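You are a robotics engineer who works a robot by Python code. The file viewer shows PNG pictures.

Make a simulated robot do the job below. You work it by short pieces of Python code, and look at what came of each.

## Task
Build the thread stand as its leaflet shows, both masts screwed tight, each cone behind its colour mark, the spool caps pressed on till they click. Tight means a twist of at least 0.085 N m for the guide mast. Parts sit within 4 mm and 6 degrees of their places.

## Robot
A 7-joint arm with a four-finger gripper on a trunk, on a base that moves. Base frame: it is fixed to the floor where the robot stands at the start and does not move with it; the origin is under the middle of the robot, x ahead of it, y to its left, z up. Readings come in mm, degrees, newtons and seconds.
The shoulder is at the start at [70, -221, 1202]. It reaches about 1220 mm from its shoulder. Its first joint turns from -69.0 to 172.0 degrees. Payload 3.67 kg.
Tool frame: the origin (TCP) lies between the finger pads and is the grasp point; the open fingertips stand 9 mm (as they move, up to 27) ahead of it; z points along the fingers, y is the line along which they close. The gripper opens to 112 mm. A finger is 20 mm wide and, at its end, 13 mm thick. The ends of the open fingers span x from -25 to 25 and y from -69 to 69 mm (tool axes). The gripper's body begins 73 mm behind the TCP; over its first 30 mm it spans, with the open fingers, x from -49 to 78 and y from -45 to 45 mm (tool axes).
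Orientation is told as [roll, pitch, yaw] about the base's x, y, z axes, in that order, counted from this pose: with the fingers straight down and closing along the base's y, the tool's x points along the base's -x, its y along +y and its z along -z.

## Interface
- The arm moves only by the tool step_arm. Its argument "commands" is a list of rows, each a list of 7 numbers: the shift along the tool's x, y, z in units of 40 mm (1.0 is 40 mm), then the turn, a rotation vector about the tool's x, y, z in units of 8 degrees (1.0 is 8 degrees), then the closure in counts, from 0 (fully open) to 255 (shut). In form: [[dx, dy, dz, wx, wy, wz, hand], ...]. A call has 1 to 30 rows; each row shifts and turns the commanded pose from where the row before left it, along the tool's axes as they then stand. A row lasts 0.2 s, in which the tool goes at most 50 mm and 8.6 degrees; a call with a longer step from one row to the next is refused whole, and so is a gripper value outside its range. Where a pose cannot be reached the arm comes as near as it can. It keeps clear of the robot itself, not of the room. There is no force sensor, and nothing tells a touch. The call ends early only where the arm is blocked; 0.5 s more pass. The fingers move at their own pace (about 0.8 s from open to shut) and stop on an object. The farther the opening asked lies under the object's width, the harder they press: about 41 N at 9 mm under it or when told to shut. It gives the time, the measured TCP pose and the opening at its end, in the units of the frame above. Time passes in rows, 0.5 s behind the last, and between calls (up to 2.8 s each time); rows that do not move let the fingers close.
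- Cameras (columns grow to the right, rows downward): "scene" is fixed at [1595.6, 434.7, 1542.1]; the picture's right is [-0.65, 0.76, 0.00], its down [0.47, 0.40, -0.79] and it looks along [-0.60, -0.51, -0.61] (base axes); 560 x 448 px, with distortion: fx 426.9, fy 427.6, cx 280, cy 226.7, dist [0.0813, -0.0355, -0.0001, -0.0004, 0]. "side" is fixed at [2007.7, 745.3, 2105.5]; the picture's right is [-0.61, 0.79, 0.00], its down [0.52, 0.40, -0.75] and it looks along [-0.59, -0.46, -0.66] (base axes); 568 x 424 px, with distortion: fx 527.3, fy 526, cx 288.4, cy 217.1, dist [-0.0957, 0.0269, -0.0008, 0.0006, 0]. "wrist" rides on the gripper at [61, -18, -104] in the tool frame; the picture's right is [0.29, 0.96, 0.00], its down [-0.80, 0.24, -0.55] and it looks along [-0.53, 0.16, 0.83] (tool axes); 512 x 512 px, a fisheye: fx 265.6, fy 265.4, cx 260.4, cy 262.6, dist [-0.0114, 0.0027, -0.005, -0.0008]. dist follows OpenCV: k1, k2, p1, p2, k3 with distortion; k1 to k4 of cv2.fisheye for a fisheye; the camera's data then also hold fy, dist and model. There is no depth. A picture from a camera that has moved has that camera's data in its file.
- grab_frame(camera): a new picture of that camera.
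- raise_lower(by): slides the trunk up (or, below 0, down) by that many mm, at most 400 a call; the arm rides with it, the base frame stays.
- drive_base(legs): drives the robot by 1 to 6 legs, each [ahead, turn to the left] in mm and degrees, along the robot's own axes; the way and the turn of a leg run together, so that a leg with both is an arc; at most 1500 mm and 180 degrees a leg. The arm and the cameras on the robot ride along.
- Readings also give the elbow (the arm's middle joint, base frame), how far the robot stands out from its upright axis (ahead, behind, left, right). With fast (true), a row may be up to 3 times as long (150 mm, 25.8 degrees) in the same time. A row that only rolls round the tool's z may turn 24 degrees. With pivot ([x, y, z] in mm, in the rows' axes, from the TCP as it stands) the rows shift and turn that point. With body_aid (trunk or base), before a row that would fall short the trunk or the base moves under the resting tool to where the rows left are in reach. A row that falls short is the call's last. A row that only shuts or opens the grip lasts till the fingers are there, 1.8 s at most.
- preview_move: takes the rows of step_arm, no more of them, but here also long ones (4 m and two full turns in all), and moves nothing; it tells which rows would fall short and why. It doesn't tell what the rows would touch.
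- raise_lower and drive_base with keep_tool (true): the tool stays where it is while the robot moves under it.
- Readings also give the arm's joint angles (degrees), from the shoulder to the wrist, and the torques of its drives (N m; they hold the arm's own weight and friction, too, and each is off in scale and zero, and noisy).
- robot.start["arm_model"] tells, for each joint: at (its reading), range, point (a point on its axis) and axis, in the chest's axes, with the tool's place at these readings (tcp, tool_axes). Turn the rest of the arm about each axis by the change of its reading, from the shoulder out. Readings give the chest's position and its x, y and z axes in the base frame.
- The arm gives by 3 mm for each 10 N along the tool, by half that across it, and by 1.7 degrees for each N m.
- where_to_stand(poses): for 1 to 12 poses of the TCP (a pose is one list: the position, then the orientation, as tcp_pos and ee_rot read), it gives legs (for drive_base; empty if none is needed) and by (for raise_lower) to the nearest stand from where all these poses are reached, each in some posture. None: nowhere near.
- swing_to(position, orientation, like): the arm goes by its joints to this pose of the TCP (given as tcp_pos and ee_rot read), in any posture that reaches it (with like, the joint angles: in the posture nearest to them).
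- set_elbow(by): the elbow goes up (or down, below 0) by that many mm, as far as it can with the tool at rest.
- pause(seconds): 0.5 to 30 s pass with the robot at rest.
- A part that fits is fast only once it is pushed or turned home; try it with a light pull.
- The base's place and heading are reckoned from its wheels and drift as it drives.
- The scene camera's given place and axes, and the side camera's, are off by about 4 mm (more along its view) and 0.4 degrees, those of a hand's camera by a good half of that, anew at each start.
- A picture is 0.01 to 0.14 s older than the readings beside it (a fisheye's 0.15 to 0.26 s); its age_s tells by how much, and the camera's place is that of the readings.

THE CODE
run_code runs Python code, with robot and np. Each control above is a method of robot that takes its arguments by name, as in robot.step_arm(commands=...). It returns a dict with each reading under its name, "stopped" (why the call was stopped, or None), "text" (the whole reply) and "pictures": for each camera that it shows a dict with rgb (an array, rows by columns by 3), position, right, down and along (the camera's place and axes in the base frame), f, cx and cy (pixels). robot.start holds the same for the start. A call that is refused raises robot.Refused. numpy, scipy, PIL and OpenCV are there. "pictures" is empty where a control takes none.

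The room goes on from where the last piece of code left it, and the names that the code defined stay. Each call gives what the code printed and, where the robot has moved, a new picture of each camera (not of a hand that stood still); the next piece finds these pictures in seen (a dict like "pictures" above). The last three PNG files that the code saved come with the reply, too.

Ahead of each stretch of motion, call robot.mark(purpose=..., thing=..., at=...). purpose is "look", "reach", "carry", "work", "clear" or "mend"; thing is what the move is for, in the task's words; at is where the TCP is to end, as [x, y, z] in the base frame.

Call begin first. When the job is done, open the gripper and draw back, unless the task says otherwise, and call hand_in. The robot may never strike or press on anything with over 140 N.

Request:
begin()

```text
The code runs in /workdir/runs/start0.
time: 0.0
tcp_pos: [507.0, 180.4, 1166.4]
ee_rot: [0.0, 0.1, 0.1]
opening: 111.9
joint angles: [160.1, -8.1, 45.5, 111.8, -11.4, -49.1, 52.9]
joint torques: [24.42, 18.65, 3.52, -13.2, 0.22, -0.13, 0.05]
elbow: [269.4, -123.3, 1672.4]
trunk travel left (down, up): [-650.0, 190.0]
robot x, y, heading: [0.4, 0.5, -0.1]
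stands out: [574.0, 280.0, 300.0, 300.0]
chest position: [-0.4, -1.2, 1202.5]
chest axes: [[1.0, 0.0, -0.0001], [0.0, 1.0, 0.0001], [0.0001, -0.0001, 1.0]]
at 0 s; pictures: scene, wrist, side
```

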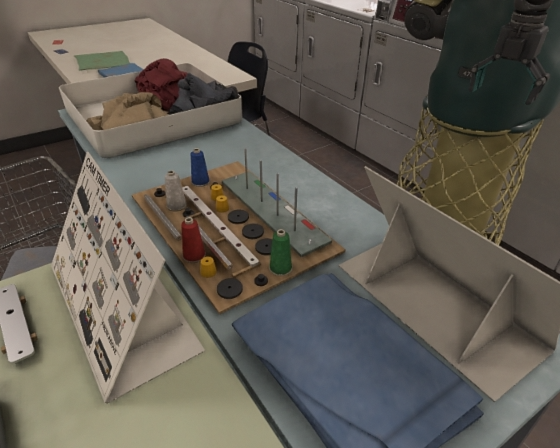

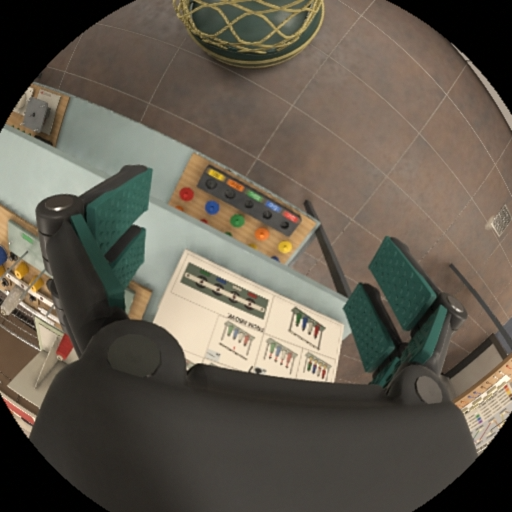

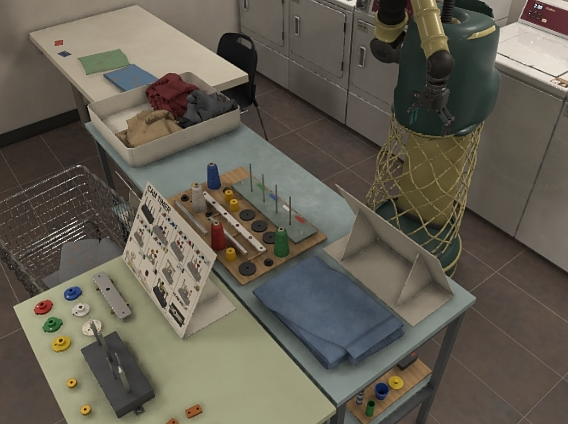

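```python
from PIL import Image
import cv2, os
print(os.getcwd())
print(robot.start.keys())
print(robot.start['arm_model'])
for k,v in robot.start['pictures'].items():
    print(k,{a:b for a,b in v.items() if a!='rgb'})
P=robot.start['pictures']
def crop(img,box,s,name):
    im=Image.fromarray(img).crop(box)
    im=im.resize((int(im.width*s),int(im.height*s)),Image.BICUBIC)
    im.save(name)
crop(P['scene']['rgb'],(120,130,360,320),5,'a.png')
crop(P['wrist']['rgb'],(140,230,360,400),6,'b.png')
crop(P['side']['rgb'],(160,150,340,300),6,'c.png')
```

```text
/workdir/runs/start0
dict_keys(['stopped', 'text', 'time', 'tcp_pos', 'ee_rot', 'opening', 'joint angles', 'joint torques', 'elbow', 'trunk travel left (down, up)', 'robot x, y, heading', 'stands out', 'chest position', 'chest axes', 'pictures', 'arm_model'])
{'at': [160.15, -8.08, 45.48, 111.84, -11.4, -49.08, 52.9], 'range': [[-66.0, 170.0], [-23.0, 147.0], [-147.0, 147.0], [2.0, 144.0], [-164.0, 164.0], [-115.0, 115.0], [-172.0, 172.0]], 'point': [[69.8, -136.1, 0.1], [69.8, -221.4, 0.1], [122.3, -199.4, 145.4], [267.5, -122.4, 472.2], [357.4, -15.5, 398.7], [506.1, 181.3, 184.9], [506.1, 181.3, 129.9]], 'axis': [[0.0, -1.0, 0.0001], [0.9406, 0.0, -0.3395], [0.3361, 0.1406, 0.9313], [-0.7041, 0.6942, 0.1493], [0.4556, 0.6029, -0.6549], [0.7979, -0.6028, 0.0002], [0.0002, 0.0001, -1.0]], 'slides': [False, False, False, False, False, False, False], 'tcp': [506.2, 181.3, -36.6], 'tool_axes': [[-1.0, -0.0004, -0.0002], [-0.0004, 1.0, 0.0001], [0.0002, 0.0001, -1.0]]}
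scene {'position': array([1595.6,  434.7, 1542.1]), 'right': array([-0.6472,  0.7624,  0.    ]), 'down': array([ 0.4653,  0.395 , -0.7921]), 'along': array([-0.6039, -0.5126, -0.6103]), 'f': 426.9, 'cx': 280.0, 'cy': 226.7, 'fy': 427.6, 'dist': array([ 0.0813, -0.0355, -0.0001, -0.0004,  0.    ]), 'model': 'radial', 'age_s': 0.109}
wrist {'position': array([ 445.9,  163.5, 1269.5]), 'right': array([-0.288 ,  0.9576,  0.0011]), 'down': array([0.7975, 0.2393, 0.5539]), 'along': array([ 0.5301,  0.1604, -0.8326]), 'f': 265.6, 'cx': 260.4, 'cy': 262.6, 'fy': 265.4, 'dist': array([-0.0114,  0.0027, -0.005 , -0.0008]), 'model': 'fisheye', 'age_s': 0.196}
side {'position': array([2007.7,  745.3, 2105.5]), 'right': array([-0.6114,  0.7913,  0.    ]), 'down': array([ 0.5232,  0.4042, -0.7503]), 'along': array([-0.5937, -0.4587, -0.6611]), 'f': 527.3, 'cx': 288.4, 'cy': 217.1, 'fy': 526.0, 'dist': array([-0.0957,  0.0269, -0.0008,  0.0006,  0.    ]), 'model': 'radial', 'age_s': 0.119}
at 0 s; pictures: a.png, b.png, c.png
```

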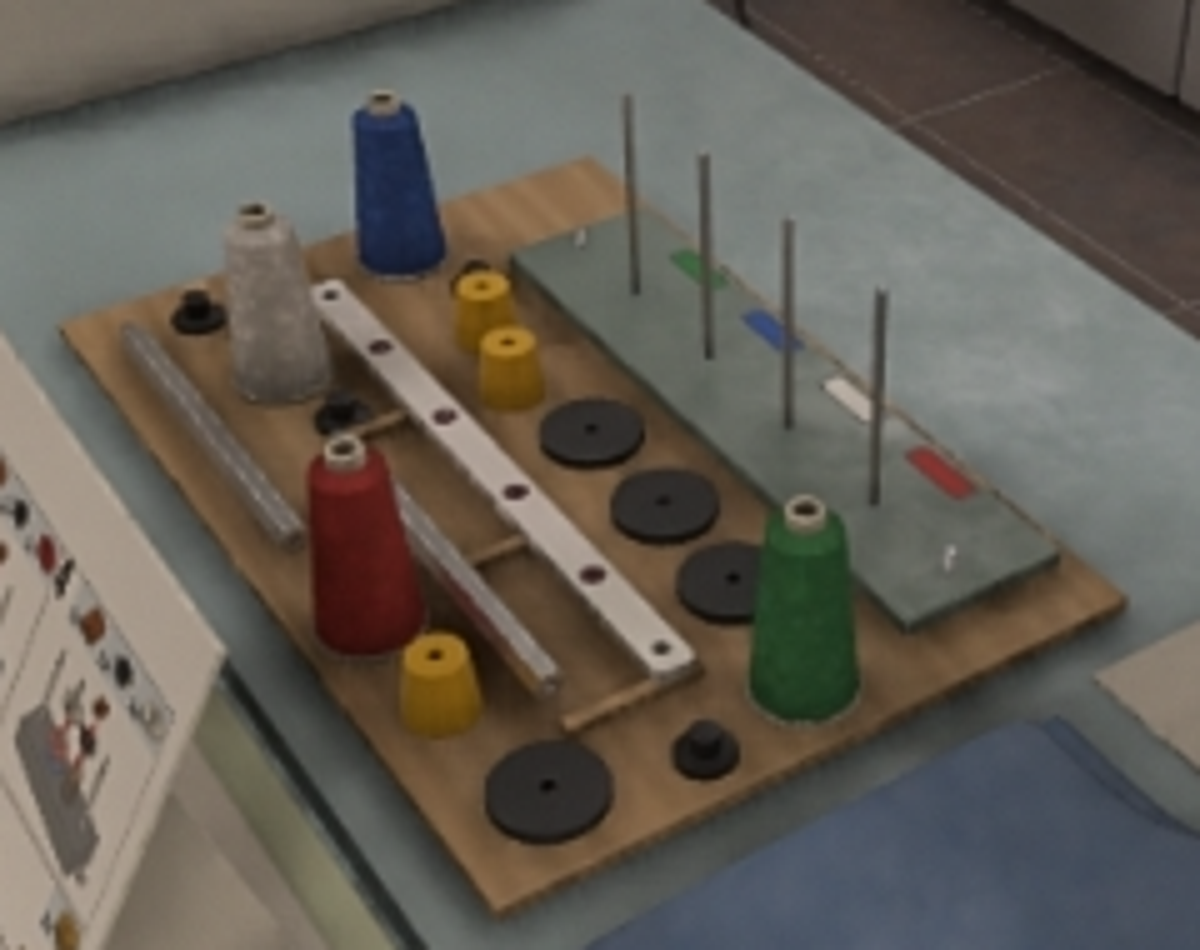

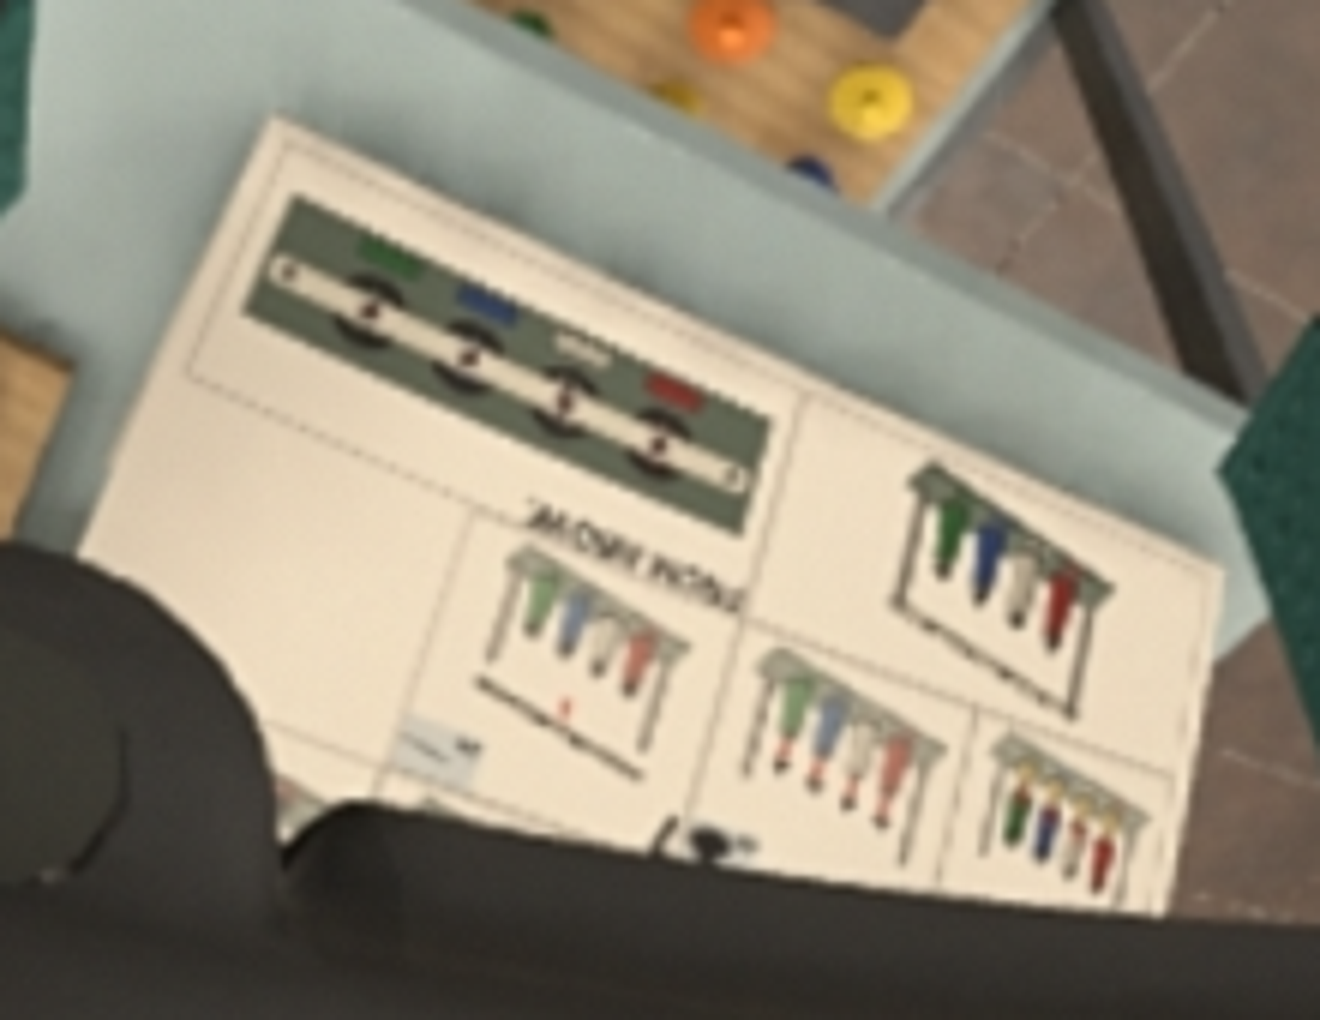

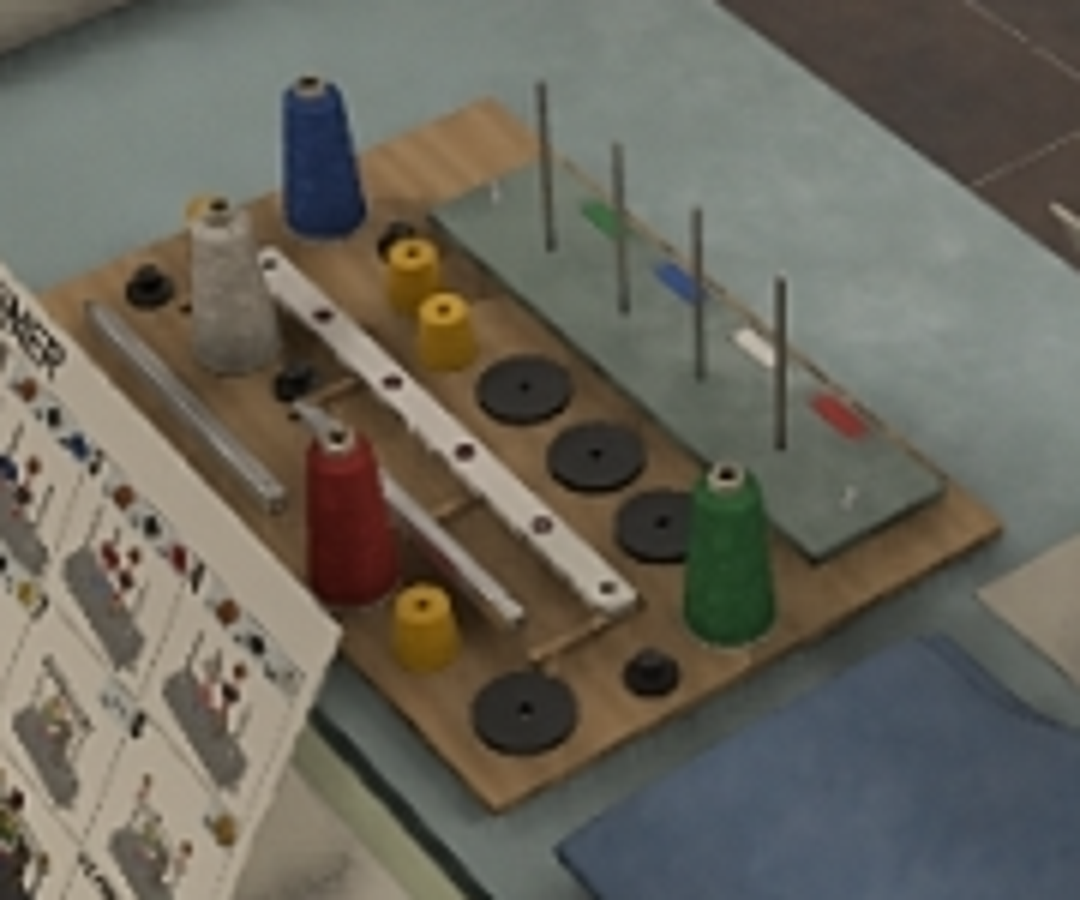

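```python
from scipy.spatial.transform import Rotation as Rot
from scipy.optimize import least_squares
np.set_printoptions(precision=1,suppress=True,linewidth=160)
def camR(c): 
    R=np.array([c['right'],c['down'],c['along']],float)
    u,s,vt=np.linalg.svd(R); return u@vt
def K(c): return np.array([[c['f'],0,c['cx']],[0,c['fy'],c['cy']],[0,0,1.]])
def proj(c,X):
    X=np.atleast_2d(np.array(X,float)); Y=(X-np.array(c['position']))@camR(c).T
    d=np.array(c['dist'],float)
    if c['model']=='fisheye':
        r=np.hypot(Y[:,0],Y[:,1]); th=np.arctan2(r,Y[:,2])
        td=th*(1+d[0]*th**2+d[1]*th**4+d[2]*th**6+d[3]*th**8)
        s=td/np.maximum(r,1e-9)
        return np.stack([c['f']*Y[:,0]*s+c['cx'],c['fy']*Y[:,1]*s+c['cy']],1)
    x=Y[:,0]/Y[:,2];y=Y[:,1]/Y[:,2];r2=x*x+y*y
    k=1+d[0]*r2+d[1]*r2**2+d[4]*r2**3
    xd=x*k+2*d[2]*x*y+d[3]*(r2+2*x*x); yd=y*k+d[2]*(r2+2*y*y)+2*d[3]*x*y
    return np.stack([c['f']*xd+c['cx'],c['fy']*yd+c['cy']],1)
def ray(c,uv):
    uv=np.atleast_2d(np.array(uv,float)); d=np.array(c['dist'],float)
    if c['model']=='fisheye':
        x=(uv[:,0]-c['cx'])/c['f'];y=(uv[:,1]-c['cy'])/c['fy'];td=np.hypot(x,y);th=td.copy()
        for i in range(20): th=td/(1+d[0]*th**2+d[1]*th**4+d[2]*th**6+d[3]*th**8)
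        s=np.sin(th)/np.maximum(td,1e-9); v=np.stack([x*s,y*s,np.cos(th)],1)
    else:
        p=cv2.undistortPoints(uv.reshape(-1,1,2),K(c),d).reshape(-1,2)
        v=np.c_[p,np.ones(len(p))]; v/=np.linalg.norm(v,axis=1)[:,None]
    return v@camR(c)
def onz(c,uv,z):
    v=ray(c,uv);p=np.array(c['position']);t=(z-p[2])/v[:,2]
    return (p+v*t[:,None]).squeeze()
def tri(obs):
    A=np.zeros((3,3));b=np.zeros(3)
    for c,uv in obs:
        v=ray(c,uv)[0];M=np.eye(3)-np.outer(v,v);A+=M;b+=M@np.array(c['position'])
    X=np.linalg.solve(A,b)
    return X,[ (proj(c,X)[0]-uv).round(1) for c,uv in obs]
S0=P['scene'];D0=P['side'];W0=P['wrist']
fa=lambda u,v:(120+(u+.5)/5-.5,130+(v+.5)/5-.5)
fc=lambda u,v:(160+(u+.5)/6-.5,150+(v+.5)/6-.5)
pts={'pinG_top':((627,96),(541,84)),'pinB_top':((704,155),(617,146)),'pinW_top':((788,221),(697,209)),'pinR_top':((881,290),(780,279)),
'pinG_bot':((635,294),(549,250)),'pinB_bot':((709,358),(624,313)),'pinW_bot':((789,429),(700,380)),'pinR_bot':((874,504),(780,449)),
'stud1':((581,238),(496,193)),'stud2':((950,558),(850,494)),
'blue':((383,98),(309,83)),'white':((254,210),(217,206)),'red':((344,449),(337,437)),'green':((805,510),(726,472)),
'y1':((483,286),(412,252)),'y2':((508,342),(444,309)),'y3':((435,654),(423,603)),
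'd1':((591,428),(524,386)),'d2':((663,501),(595,454)),'d3':((733,578),(661,522)),'d4':((548,786),(525,709)),
'bar_h1':((330,295),(271,263)),'bar_h2':((661,648),(608,588)),
'cap1':((706,735),(651,660)),'cap2':((197,298),(149,273)),
'boardA':((1128,598),(1002,524)),'boardB':((499,910),(496,808)),'boardC':((592,157),(492,97)),
'baseA':((1060,553),(945,486)),'baseB':((907,624),(815,556)),'baseC':((511,256),(428,212)),
'mast1a':((128,330),(92,308)),'mast1b':((293,535),(277,500)),'mast2b':((549,684),(514,616))}
for k,(a,c) in pts.items():
    X,e=tri([(S0,fa(*a)),(D0,fc(*c))]); print(k,X,e)
```

```text
pinG_top [ 887.3 -289.5 1020.1] [array([-1. ,  0.3]), array([ 0.7, -0.2])]
pinB_top [ 912.1 -211.4 1024.3] [array([-0.7,  0.2]), array([ 0.5, -0.1])]
pinW_top [ 927.4 -142.1 1020.6] [array([-0.3,  0. ]), array([ 0.2, -0. ])]
pinR_top [ 958.9  -60.  1031. ] [array([-0.1,  0. ]), array([ 0.1, -0. ])]
pinG_bot [ 901.  -278.2  909.6] [array([-0.9,  0.4]), array([ 0.7, -0.3])]
pinB_bot [ 926.3 -199.   915.9] [array([-0.6,  0.2]), array([ 0.4, -0.2])]
pinW_bot [ 949.9 -123.3  919.5] [array([-0.5,  0.1]), array([ 0.3, -0.1])]
pinR_bot [978.4 -45.1 929.5] [array([ 0., -0.]), array([-0.,  0.])]
stud1 [ 880.  -340.1  911.3] [array([-0.7,  0.3]), array([ 0.6, -0.3])]
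stud2 [973.1  -2.4 916.1] [array([0.7, 0.1]), array([-0.5, -0.1])]
blue [ 933.9 -436.   985.8] [array([-1.5,  0.9]), array([ 1.1, -0.7])]
white [1051.  -399.4  980.4] [array([-1.2,  1.1]), array([ 0.9, -0.8])]
red [1156.8 -202.7  982.8] [array([-1.2,  1.4]), array([ 0.7, -1. ])]
green [1072.2   -8.  1001.3] [array([-0.,  0.]), array([ 0., -0.])]
y1 [ 960.  -335.3  918.6] [array([-1.1,  0.7]), array([ 0.8, -0.6])]
y2 [ 993.6 -279.   924.1] [array([-0.9,  0.6]), array([ 0.7, -0.5])]
y3 [1180.  -126.5  923.1] [array([-0.8,  1.5]), array([ 0.5, -1.1])]
d1 [1005.4 -207.9  909.6] [array([-0.8,  0.5]), array([ 0.6, -0.4])]
d2 [1035.2 -129.2  921.2] [array([-0.7,  0.4]), array([ 0.5, -0.3])]
d3 [1065.1  -57.5  932.6] [array([-0.6,  0.3]), array([ 0.4, -0.2])]
d4 [1191.8  -46.7  904.1] [array([-0.6,  2. ]), array([ 0.3, -1.3])]
bar_h1 [1003.4 -413.9  900.2] [array([-1.1,  1. ]), array([ 0.8, -0.8])]
bar_h2 [1128.   -41.4  942.6] [array([-0.7,  0.7]), array([ 0.5, -0.5])]
cap1 [1164.1   17.5  955.8] [array([-0.7,  0.9]), array([ 0.5, -0.6])]
cap2 [1049.6 -473.1  894.5] [array([-1.4,  1.4]), array([ 1. , -1.1])]
boardA [909.3  56.9 881.5] [array([0.8, 0.7]), array([-0.6, -0.5])]
boardB [1228.7  -39.2  865.6] [array([0.1, 2.3]), array([-0.1, -1.5])]
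boardC [ 784.  -429.1  890.7] [array([-0.9,  0.3]), array([ 0.7, -0.3])]
baseA [917.5  22.6 896.5] [array([0.9, 0.5]), array([-0.6, -0.3])]
baseB [1047.3   29.5  944. ] [array([0.7, 0. ]), array([-0.5, -0. ])]
baseC [ 904.5 -374.8  896. ] [array([-1.1,  0.6]), array([ 0.8, -0.5])]
mast1a [1088.8 -483.4  887.9] [array([-1.4,  1.7]), array([ 0.9, -1.3])]
mast1b [1146.  -271.2  891. ] [array([-1.1,  1.7]), array([ 0.7, -1.2])]
mast2b [1137.2 -103.   891.5] [array([-0.4,  0.8]), array([ 0.3, -0.5])]
at 0 s; pictures: none, as the robot has not moved
```

```python
crop(W0['rgb'],(0,190,170,400),6,'a.png')
crop(S0['rgb'],(320,150,560,400),4.5,'b.png')
crop(W0['rgb'],(0,0,512,512),2.4,'c.png')
```

```text
at 0 s; pictures: a.png, b.png, c.png
```

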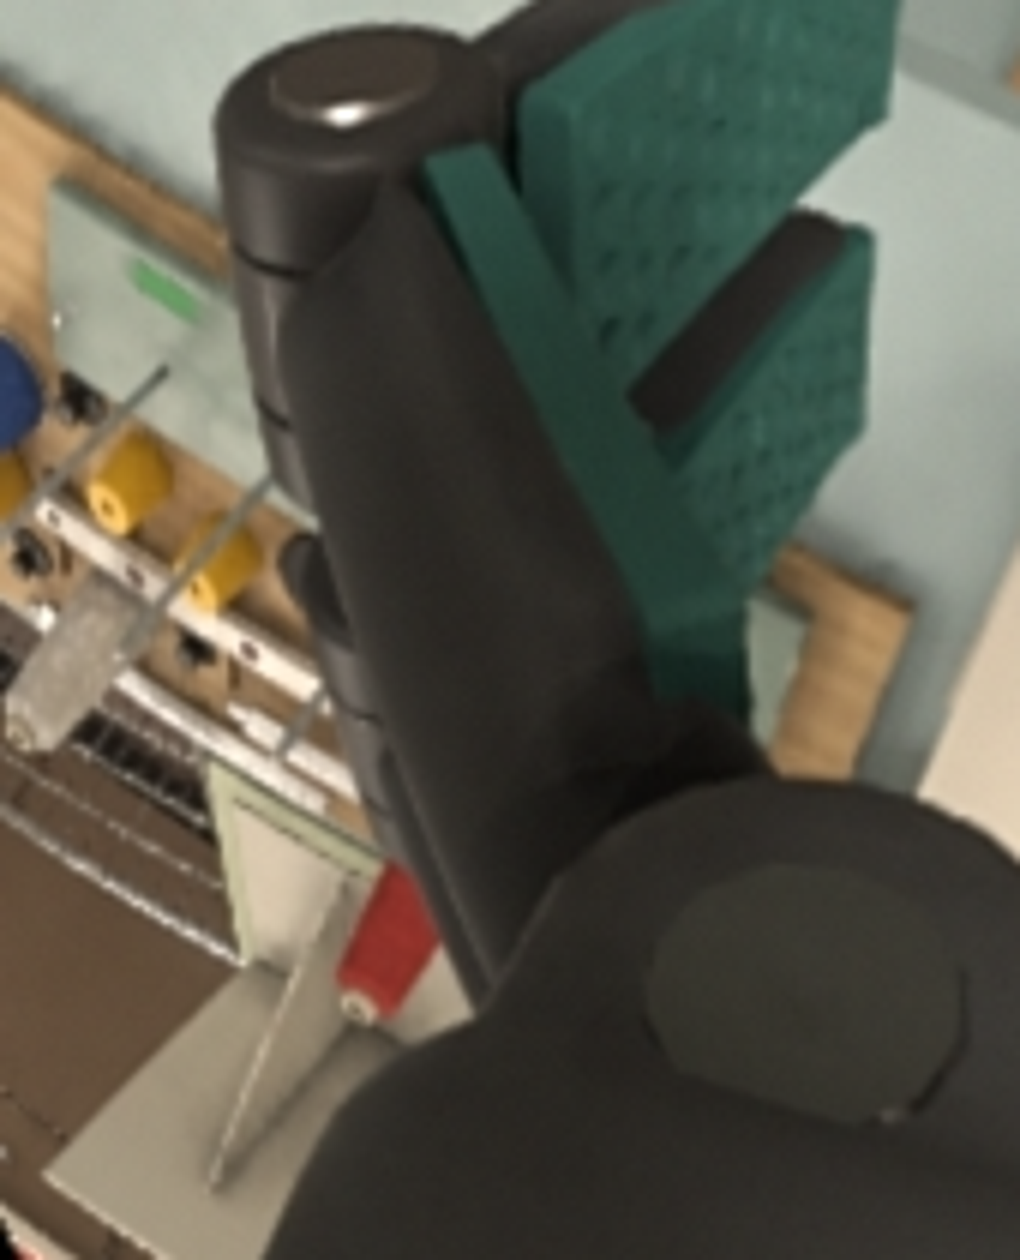

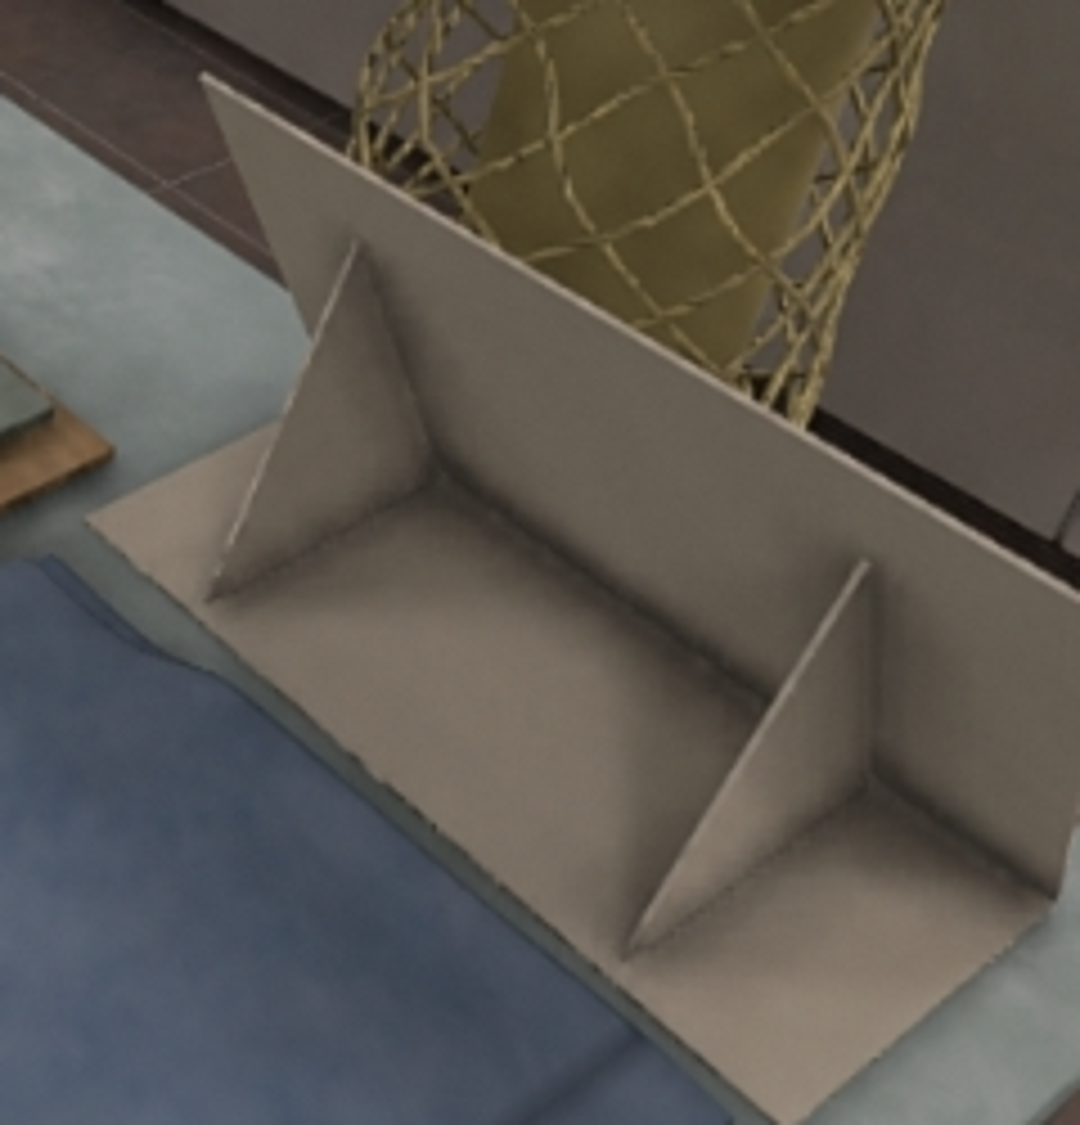

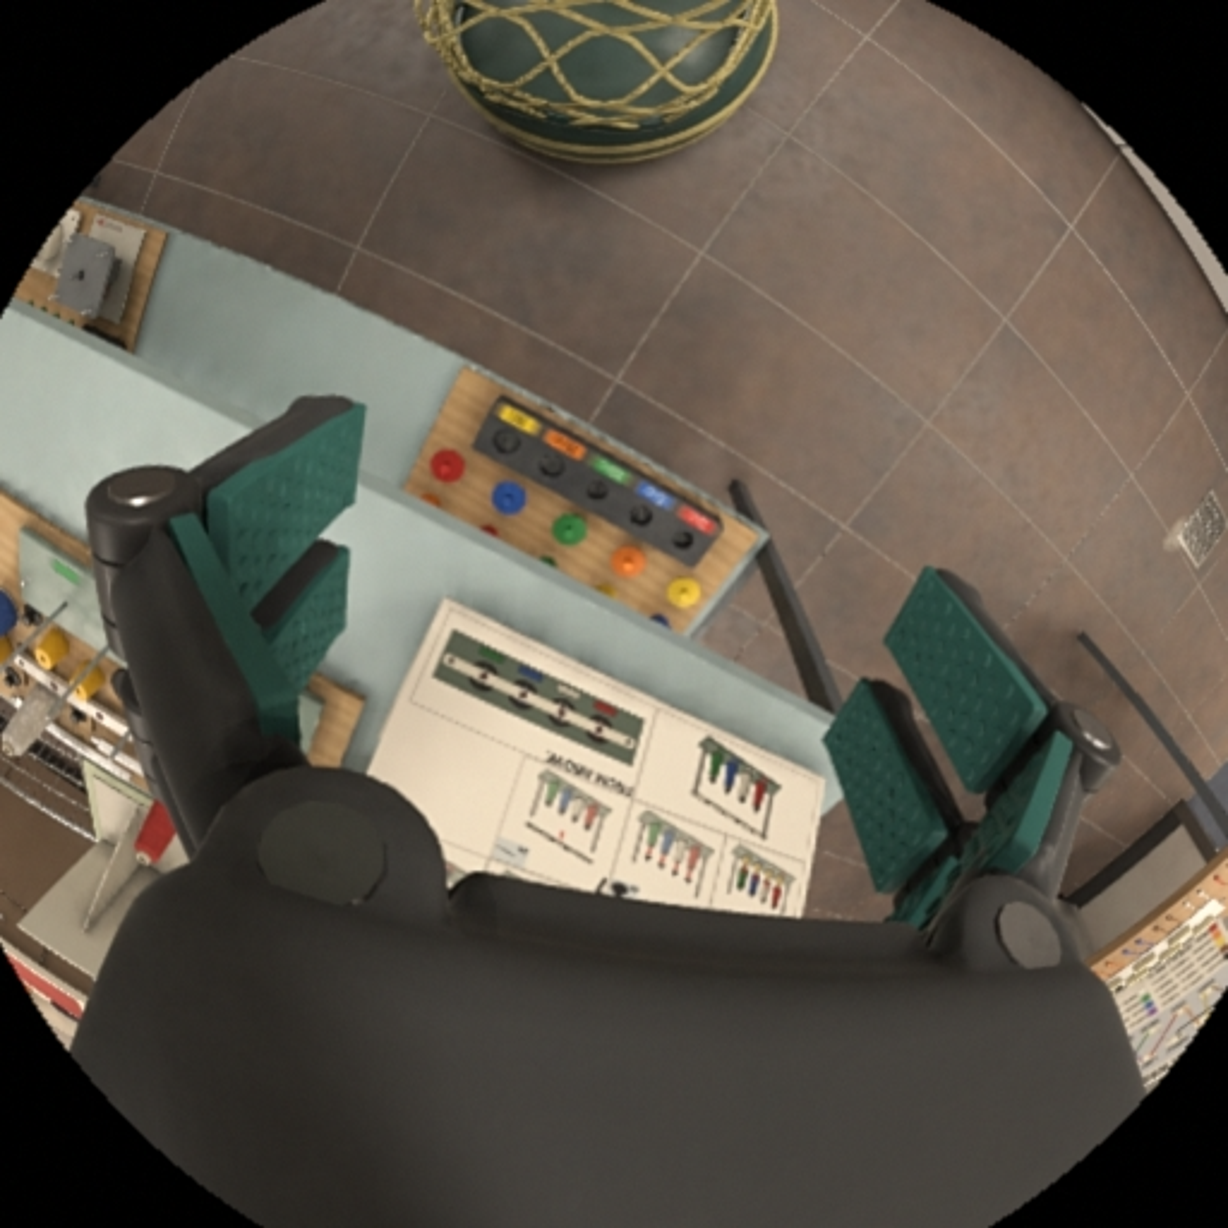

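```python
fw=lambda u,v:((u+.5)/6-.5,190+(v+.5)/6-.5)
wp={'boardA':(915,607),'baseA':(810,622),'pinG_bot':(165,372),'y1':(108,508),'y2':(196,588),'white':(20,735),'red':(358,1008),'bar_h1':(53,515),'stud1':(58,320)}
for k,w in wp.items():
    a,c=pts[k]
    X,e=tri([(S0,fa(*a)),(D0,fc(*c)),(W0,fw(*w))]); print(k,X,e)
# leaflet on table z
for z in (860,880): 
    print(z,onz(W0,[(186,250),(343.5,325)],z), onz(S0,[(339,266),(555,350),(495,400)],z))
print(tri([(S0,(365.5,166.5)),(D0,(335,185))]))
```

```text
boardA [866.2  32.6 836.6] [array([0.5, 1.6]), array([ 0.1, -0.8]), array([-0.9,  0.2])]
baseA [873.8  -4.6 851.4] [array([0.6, 1.4]), array([-0.2, -0.8]), array([-0.5,  0.2])]
pinG_bot [ 847.3 -330.1  856. ] [array([-0.1,  2.1]), array([ 0.2, -1.4]), array([-0.3,  0.3])]
y1 [ 921.4 -377.8  877.2] [array([0. , 2.3]), array([ 0.2, -1.3]), array([-0.5,  0.4])]
y2 [ 950.8 -325.3  876.6] [array([0.3, 2.3]), array([ 0. , -1.3]), array([-0.5,  0.4])]
white [1025.6 -432.9  950.9] [array([0.3, 2.9]), array([ 0.2, -1.2]), array([-0.9,  0.6])]
red [1131.3 -234.6  949.2] [array([0.4, 2.6]), array([-0. , -1.4]), array([-0.4,  0.3])]
bar_h1 [ 967.4 -459.5  858.4] [array([0.4, 2.5]), array([ 0. , -1.4]), array([-0.5,  0.4])]
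stud1 [ 830.7 -390.7  864.4] [array([-0. ,  1.6]), array([-0.1, -1.7]), array([0.6, 0.2])]
860 [[719.3 102.9 860. ]
 [819.  479.7 860. ]] [[ 946.    63.9  860. ]
 [ 875.5  496.2  860. ]
 [1050.5  447.7  860. ]]
880 [[706.  105.9 880. ]
 [800.8 464.2 880. ]] [[ 965.    74.8  880. ]
 [ 896.6  494.4  880. ]
 [1066.5  447.4  880. ]]
(array([ 914.6,   80.1, 1116. ]), [array([0.1, 0.1]), array([-0.1, -0. ])])
at 0 s; pictures: none, as the robot has not moved
```

```python
e=onz(W0,np.array([(10,305),(400,492),(690,640),(830,712)])/2.4,830);print(e)
d=e[-1]-e[0];d/=np.linalg.norm(d);n=np.array([d[1],-d[0],0]);print(d*100,np.degrees(np.arctan2(n[1],n[0])),e@n)
print('leg',onz(W0,np.array([(735,483)])/2.4,0), onz(W0,np.array([(735,483)])/2.4,0)@n)
zs={'pinG_bot':856,'pinB_bot':856,'pinW_bot':856,'pinR_bot':856,'stud1':864,'stud2':864,'blue':950,'white':950,'red':950,'green':950,'y1':877,'y2':877,'y3':877,'d1':845,'d2':845,'d3':845,'d4':845,'bar_h1':858,'bar_h2':858,'cap1':855,'cap2':855,'boardA':837,'boardB':837,'boardC':837,'mast1a':845,'mast1b':845,'mast2b':845}
for k,z in zs.items():
    print(k,onz(S0,fa(*pts[k][0]),z),onz(D0,fc(*pts[k][1]),z))
```

```text
[[ 538.7 -415.7  830. ]
 [ 653.6   47.2  830. ]
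 [ 719.5  303.3  830. ]
 [ 759.1  461.4  830. ]]
[24.4 97.   0. ] -14.10495600547084 [623.8 622.4 623.9 623.8]
leg [826.5 523.8   0. ] 673.9468610063179
pinG_bot [ 838.9 -337.9  856. ] [ 854.5 -324.9  856. ]
pinB_bot [ 860.4 -259.   856. ] [ 873.6 -247.3  856. ]
pinW_bot [ 882.9 -179.6  856. ] [ 894.3 -170.5  856. ]
pinR_bot [ 904.5 -102.8  856. ] [914.  -94.4 856. ]
stud1 [ 823.5 -397.9  864. ] [ 838.  -383.6  864. ]
stud2 [922.  -40.4 864. ] [927.  -33.6 864. ]
blue [ 884.7 -492.9  950. ] [ 905.6 -473.8  950. ]
white [1015.7 -446.7  950. ] [1030.4 -429.4  950. ]
red [1125.9 -242.1  950. ] [1136.9 -229.   950. ]
green [1022.6  -50.   950. ] [1028.8  -43.   950. ]
y1 [ 913. -387.  877.] [ 927.5 -373.2  877. ]
y2 [ 943.8 -333.7  877. ] [ 956.7 -319.9  877. ]
y3 [1144.3 -170.7  877. ] [1152.4 -158.4  877. ]
d1 [ 941.8 -273.6  845. ] [ 954.2 -259.6  845. ]
d2 [ 963.8 -198.2  845. ] [ 974.9 -185.8  845. ]
d3 [ 986.9 -127.8  845. ] [ 996.5 -117.8  845. ]
d4 [1149.3  -94.6  845. ] [1156.6  -82.7  845. ]
bar_h1 [ 958.8 -471.5  858. ] [ 973.4 -453.6  858. ]
bar_h2 [1059.1 -109.   858. ] [1066.8  -98.4  858. ]
cap1 [1086.5  -55.   855. ] [1093.2  -45.7  855. ]
cap2 [1008.9 -531.9  855. ] [1025.3 -510.7  855. ]
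boardA [862.2  28.4 837. ] [870.1  34.8 837. ]
boardB [1208.9  -63.9  837. ] [1215.1  -52.9  837. ]
boardC [ 713.5 -499.6  837. ] [ 733.3 -481.9  837. ]
mast1a [1047.7 -548.   845. ] [1064.  -523.9  845. ]
mast1b [1108.1 -324.3  845. ] [1119.5 -307.2  845. ]
mast2b [1101.9 -142.6  845. ] [1106.4 -134.5  845. ]
at 0 s; pictures: none, as the robot has not moved
```

```python
R0=np.diag([-1.,1,-1])
def rpy2R(e): return Rot.from_euler('xyz',e,degrees=True).as_matrix()@R0
def R2rpy(R): return Rot.from_matrix(R@R0.T).as_euler('xyz',degrees=True)
st=robot.start
Rt=rpy2R(st['ee_rot']);pt=np.array(st['tcp_pos'])
Rct=Rt.T@camR(W0).T; pct=Rt.T@(W0['position']-pt)
print(Rct*100,pct)
def camat(p,R):
    c=dict(W0);M=R@Rct
    c['position']=np.array(p)+R@pct;c['right'],c['down'],c['along']=M[:,0],M[:,1],M[:,2];return c
def Rz(a): return Rot.from_euler('z',a,degrees=True).as_matrix()
def Ry(a): return Rot.from_euler('y',a,degrees=True).as_matrix()
def Rx(a): return Rot.from_euler('x',a,degrees=True).as_matrix()
def drawpoly(img,c,poly,col,s=1,closed=True):
    poly=np.array(poly,float);N=len(poly)
    for i in range(N if closed else N-1):
        q=proj(c,np.linspace(poly[i],poly[(i+1)%N],20))
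        cv2.polylines(img,[np.round(((q+.5)*s-.5)*16).astype(np.int32)],False,col,1,cv2.LINE_AA,4)
leaf=np.array([(739,98,830),(846,503,830),(989,458,1087),(883,53,1087)],float)
ims=[]
for p,e in [((757,180,1166),(0,0,0)),((790,230,1170),(0,-30,0)),((790,270,1190),(0,-30,-10)),((780,250,1160),(0,-40,0))]:
    im=W0['rgb'].copy();c=camat(p,rpy2R(e));drawpoly(im,c,leaf,(255,0,0));drawpoly(im,c,[leaf[2]*.5+leaf[1]*.5,leaf[3]*.5+leaf[0]*.5],(255,255,0));ims.append(im);print(c['position'])
Image.fromarray(np.vstack([np.hstack(ims[:2]),np.hstack(ims[2:])])).save('a.png')
print(robot.where_to_stand(poses=[[1150,-95,860,0,0,0],[1080,-440,860,0,0,0],[830,-390,1120,0,0,0],[925,-40,1120,0,0,0]]))
```

```text
[[ 28.6 -79.7 -53.2]
 [ 95.8  23.8  15.9]
 [ -0.1 -55.5  83.2]] [  61.3  -16.8 -103. ]
[ 695.7  163.2 1269. ]
[ 685.4  213.2 1228.5]
[ 684.1  271.6 1248.5]
[ 666.8  233.2 1199.5]
{'stopped': None, 'text': 'legs: [[300.0, 0.0]]\nby: 0.0', 'legs': [[300.0, 0.0]], 'by': 0.0, 'pictures': {}}
at 0 s; pictures: scene, wrist, side, a.png
```

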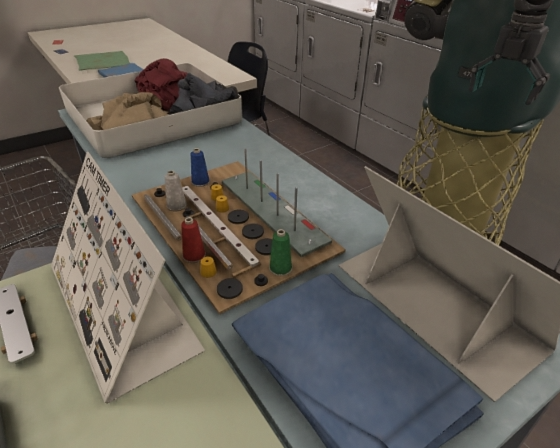

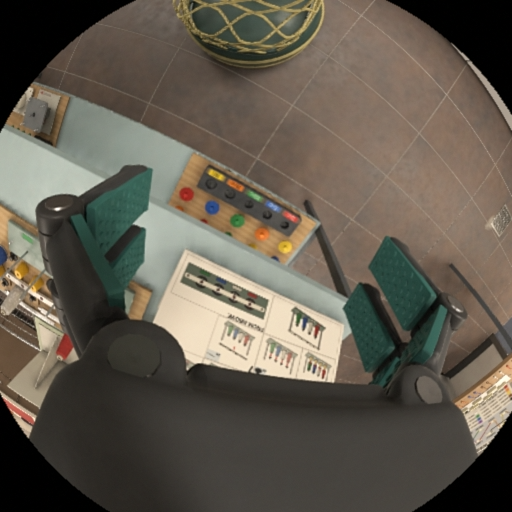

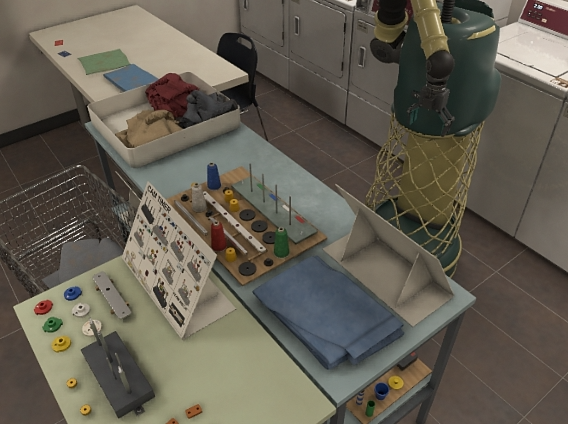

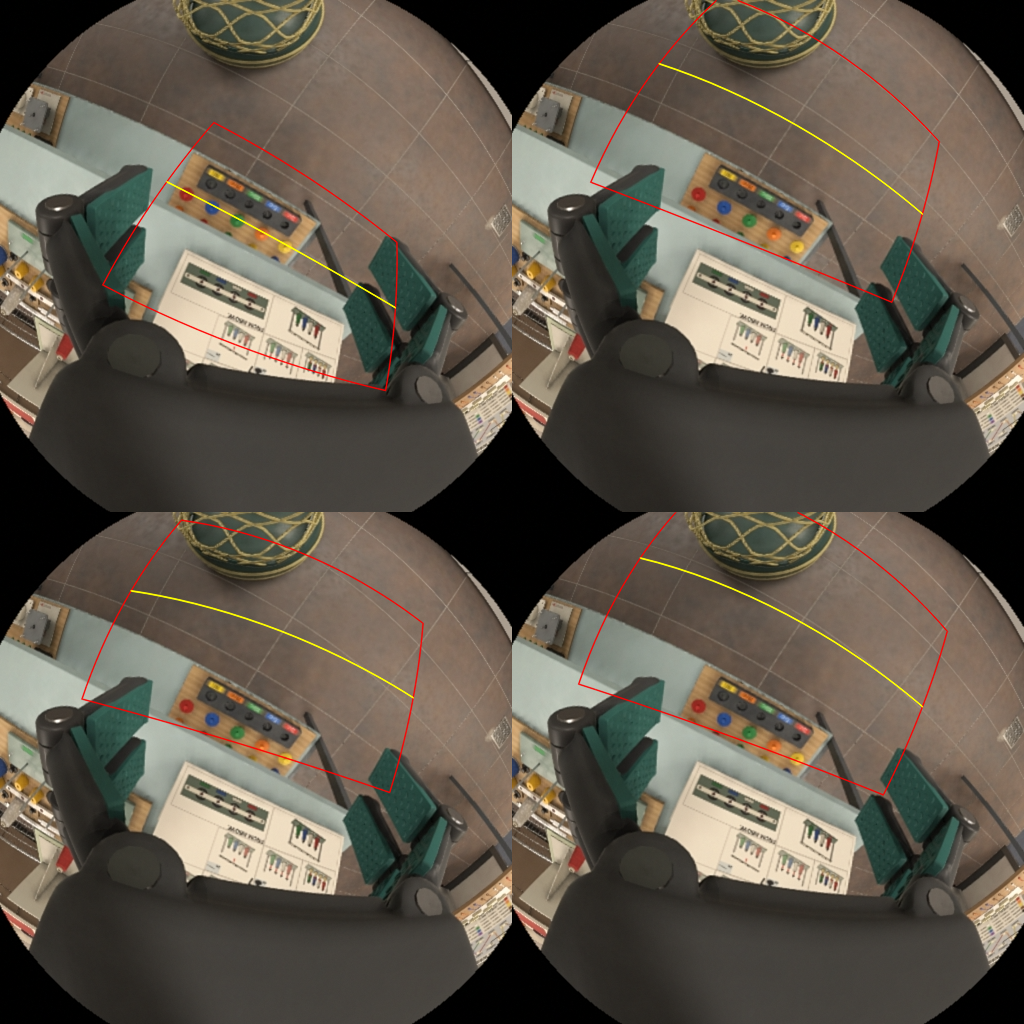

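```python
LOG=[]
cur={'p':pt.copy(),'R':Rt.copy(),'g':0}
def upd(r,show=True):
    global last
    last=r
    cur['mp']=np.array(r['tcp_pos']);cur['mR']=rpy2R(r['ee_rot'])
    LOG.append({k:v for k,v in r.items() if k not in('pictures','text')})
    if show: print('t',r['time'],'tcp',r['tcp_pos'],'rot',r['ee_rot'],'open',r['opening'],'stop',r['stopped'],'\n  q',r['joint angles'],'tau',r['joint torques'],'chest',r['chest position'])
    return r
def mkrows(wps,p=None,R=None,g=None):
    # wps: list of dict(p,R,g,v(mm/row),w(deg/row),n)
    p=np.array(cur['p'] if p is None else p,float);R=cur['R'] if R is None else R;g=cur['g'] if g is None else g
    rows=[]
    for w in wps:
        p1=np.array(w.get('p',p),float);R1=w.get('R',R);g1=w.get('g',g)
        rv=Rot.from_matrix(R.T@R1).as_rotvec()
        n=w.get('n') or max(1,int(np.ceil(max(np.linalg.norm(p1-p)/w.get('v',45),np.degrees(np.linalg.norm(rv))/w.get('w',8))-1e-6)))
        Rs=R.copy()
        for i in range(n):
            Ri=Rs@Rot.from_rotvec(rv*i/n).as_matrix()
            dp=Ri.T@(p1-p)/n
            rows.append([*(dp/40),*(np.degrees(rv)/n/8),float(g1)])
        p,R,g=p1,R1,g1
    return [[float(x) for x in r] for r in rows],p,R,g
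def go(wps,show=True,**kw):
    rows,p,R,g=mkrows(wps)
    assert len(rows)<=30,len(rows)
    r=robot.step_arm(commands=rows,**kw)
    cur.update(p=p,R=R,g=g)
    upd(r,show)
    if show: print('  err',cur['mp']-p,np.degrees(Rot.from_matrix(cur['mR']@R.T).as_rotvec()),'rows',len(rows))
    return r
def prev(wps,**k):
    rows,p,R,g=mkrows(wps,**k); print(len(rows),robot.preview_move(commands=rows)['text'])
robot.mark(purpose='reach',thing='thread stand parts',at=[777,180,1166])
r=upd(robot.drive_base(legs=[[270,0]]));print(r['text'])
cur['p']=cur['mp'].copy();cur['R']=cur['mR'].copy()
robot.mark(purpose='look',thing='leaflet',at=[795,240,1160])
r=go([dict(p=(795,240,1160),R=rpy2R((0,-30,0)))]);print(r['text'],r['pictures'].keys())
```

```text
t 2.0 tcp [772.6, 182.7, 1166.1] rot [0.0, 0.1, 0.2] open 111.9 stop None 
  q [160.2, -8.1, 45.5, 111.8, -11.4, -49.1, 52.9] tau [22.73, 18.79, 2.97, -13.0, 0.18, 0.03, -0.04] chest [266.4, 0.6, 1201.3]
time: 2.0
tcp_pos: [772.6, 182.7, 1166.1]
ee_rot: [0.0, 0.1, 0.2]
opening: 111.9
joint angles: [160.2, -8.1, 45.5, 111.8, -11.4, -49.1, 52.9]
joint torques: [22.73, 18.79, 2.97, -13.0, 0.18, 0.03, -0.04]
elbow: [537.0, -121.9, 1671.7]
trunk travel left (down, up): [-650.0, 190.0]
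robot x, y, heading: [271.8, 0.4, 0.0]
stands out: [573.0, 280.0, 300.0, 300.0]
chest position: [266.4, 0.6, 1201.3]
chest axes: [[1.0, 0.0016, 0.001], [-0.0016, 1.0, 0.0001], [-0.001, -0.0001, 1.0]]
t 5.2 tcp [795.1, 239.7, 1160.6] rot [0.0, -29.7, -0.2] open 111.9 stop None 
  q [145.1, -3.2, 65.7, 115.3, -74.8, -57.6, 108.7] tau [27.64, 17.02, 10.05, -10.8, -0.52, -0.3, -0.01] chest [268.4, -0.1, 1201.8]
  err [ 0.1 -0.3  0.6] [ 0.   0.3 -0.2] rows 4
time: 5.2
tcp_pos: [795.1, 239.7, 1160.6]
ee_rot: [0.0, -29.7, -0.2]
opening: 111.9
joint angles: [145.1, -3.2, 65.7, 115.3, -74.8, -57.6, 108.7]
joint torques: [27.64, 17.02, 10.05, -10.8, -0.52, -0.3, -0.01]
elbow: [647.5, -159.4, 1616.9]
joints allow a turn about the tool's z of: [70.0, -280.0]
trunk travel left (down, up): [-650.0, 190.0]
robot x, y, heading: [267.7, -0.4, -0.0]
stands out: [555.0, 280.0, 319.0, 300.0]
chest position: [268.4, -0.1, 1201.8]
chest axes: [[1.0, 0.0015, -0.0002], [-0.0015, 1.0, -0.0002], [0.0002, 0.0002, 1.0]] dict_keys([])
at 5 s; pictures: scene, wrist, side
```

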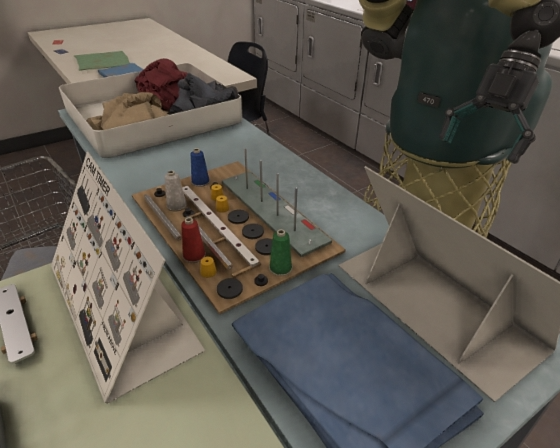

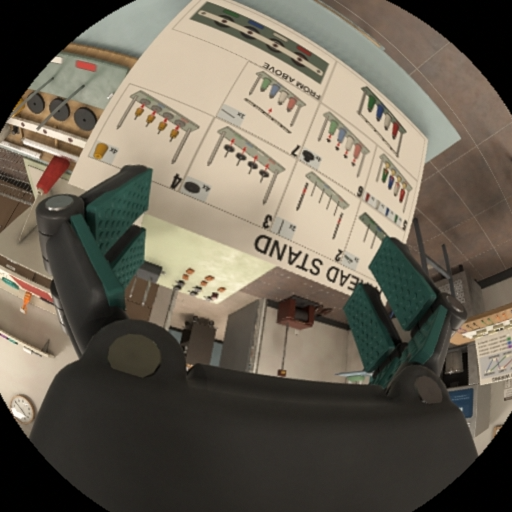

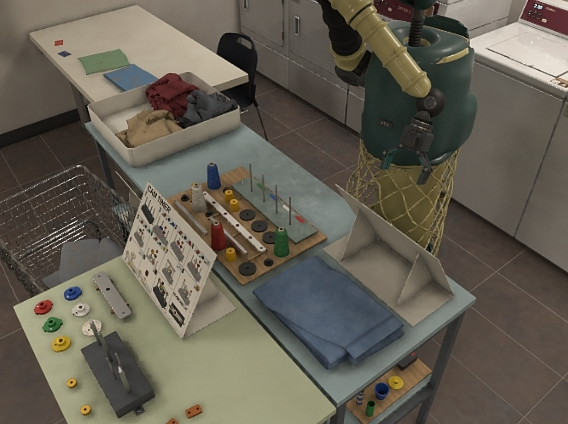

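```python
def grab(cam='wrist',n=4):
    fr=[robot.grab_frame(camera=cam)['pictures'][cam] for i in range(n)]
    c=dict(fr[-1]);c['rgb']=np.mean([f['rgb'].astype(np.float32) for f in fr],0).round().astype(np.uint8)
    print(cam,'frame std',np.std([f['rgb'].astype(np.float32) for f in fr],0).mean(),'pos',[f['position'] for f in fr[:2]])
    return c
W1=grab()
def rect(c,o,ex,ey,w,h,s):
    U,V=np.meshgrid((np.arange(int(w*s))+.5)/s,(np.arange(int(h*s))+.5)/s)
    X=np.array(o)+U.reshape(-1,1)*np.array(ex)+V.reshape(-1,1)*np.array(ey)
    q=proj(c,X).reshape(*U.shape,2).astype(np.float32)
    return cv2.remap(c['rgb'],q[...,0],q[...,1],cv2.INTER_LANCZOS4)
ex=leaf[3]-leaf[2];ex/=np.linalg.norm(ex);ey=leaf[1]-leaf[2];ey/=np.linalg.norm(ey)
im=rect(W1,leaf[2]-ex*15-ey*15,ex,ey,450,330,3.4)
Image.fromarray(im).save('a.png')
im=rect(W1,leaf[2]+ex*90+ey*25,ex,ey,340,180,4.5)
Image.fromarray(im).save('b.png')
```

```text
wrist frame std 0.7410285 pos [array([ 691.2,  223.4, 1220.3]), array([ 691.2,  223.4, 1220.3])]
at 5 s; pictures: a.png, b.png
```

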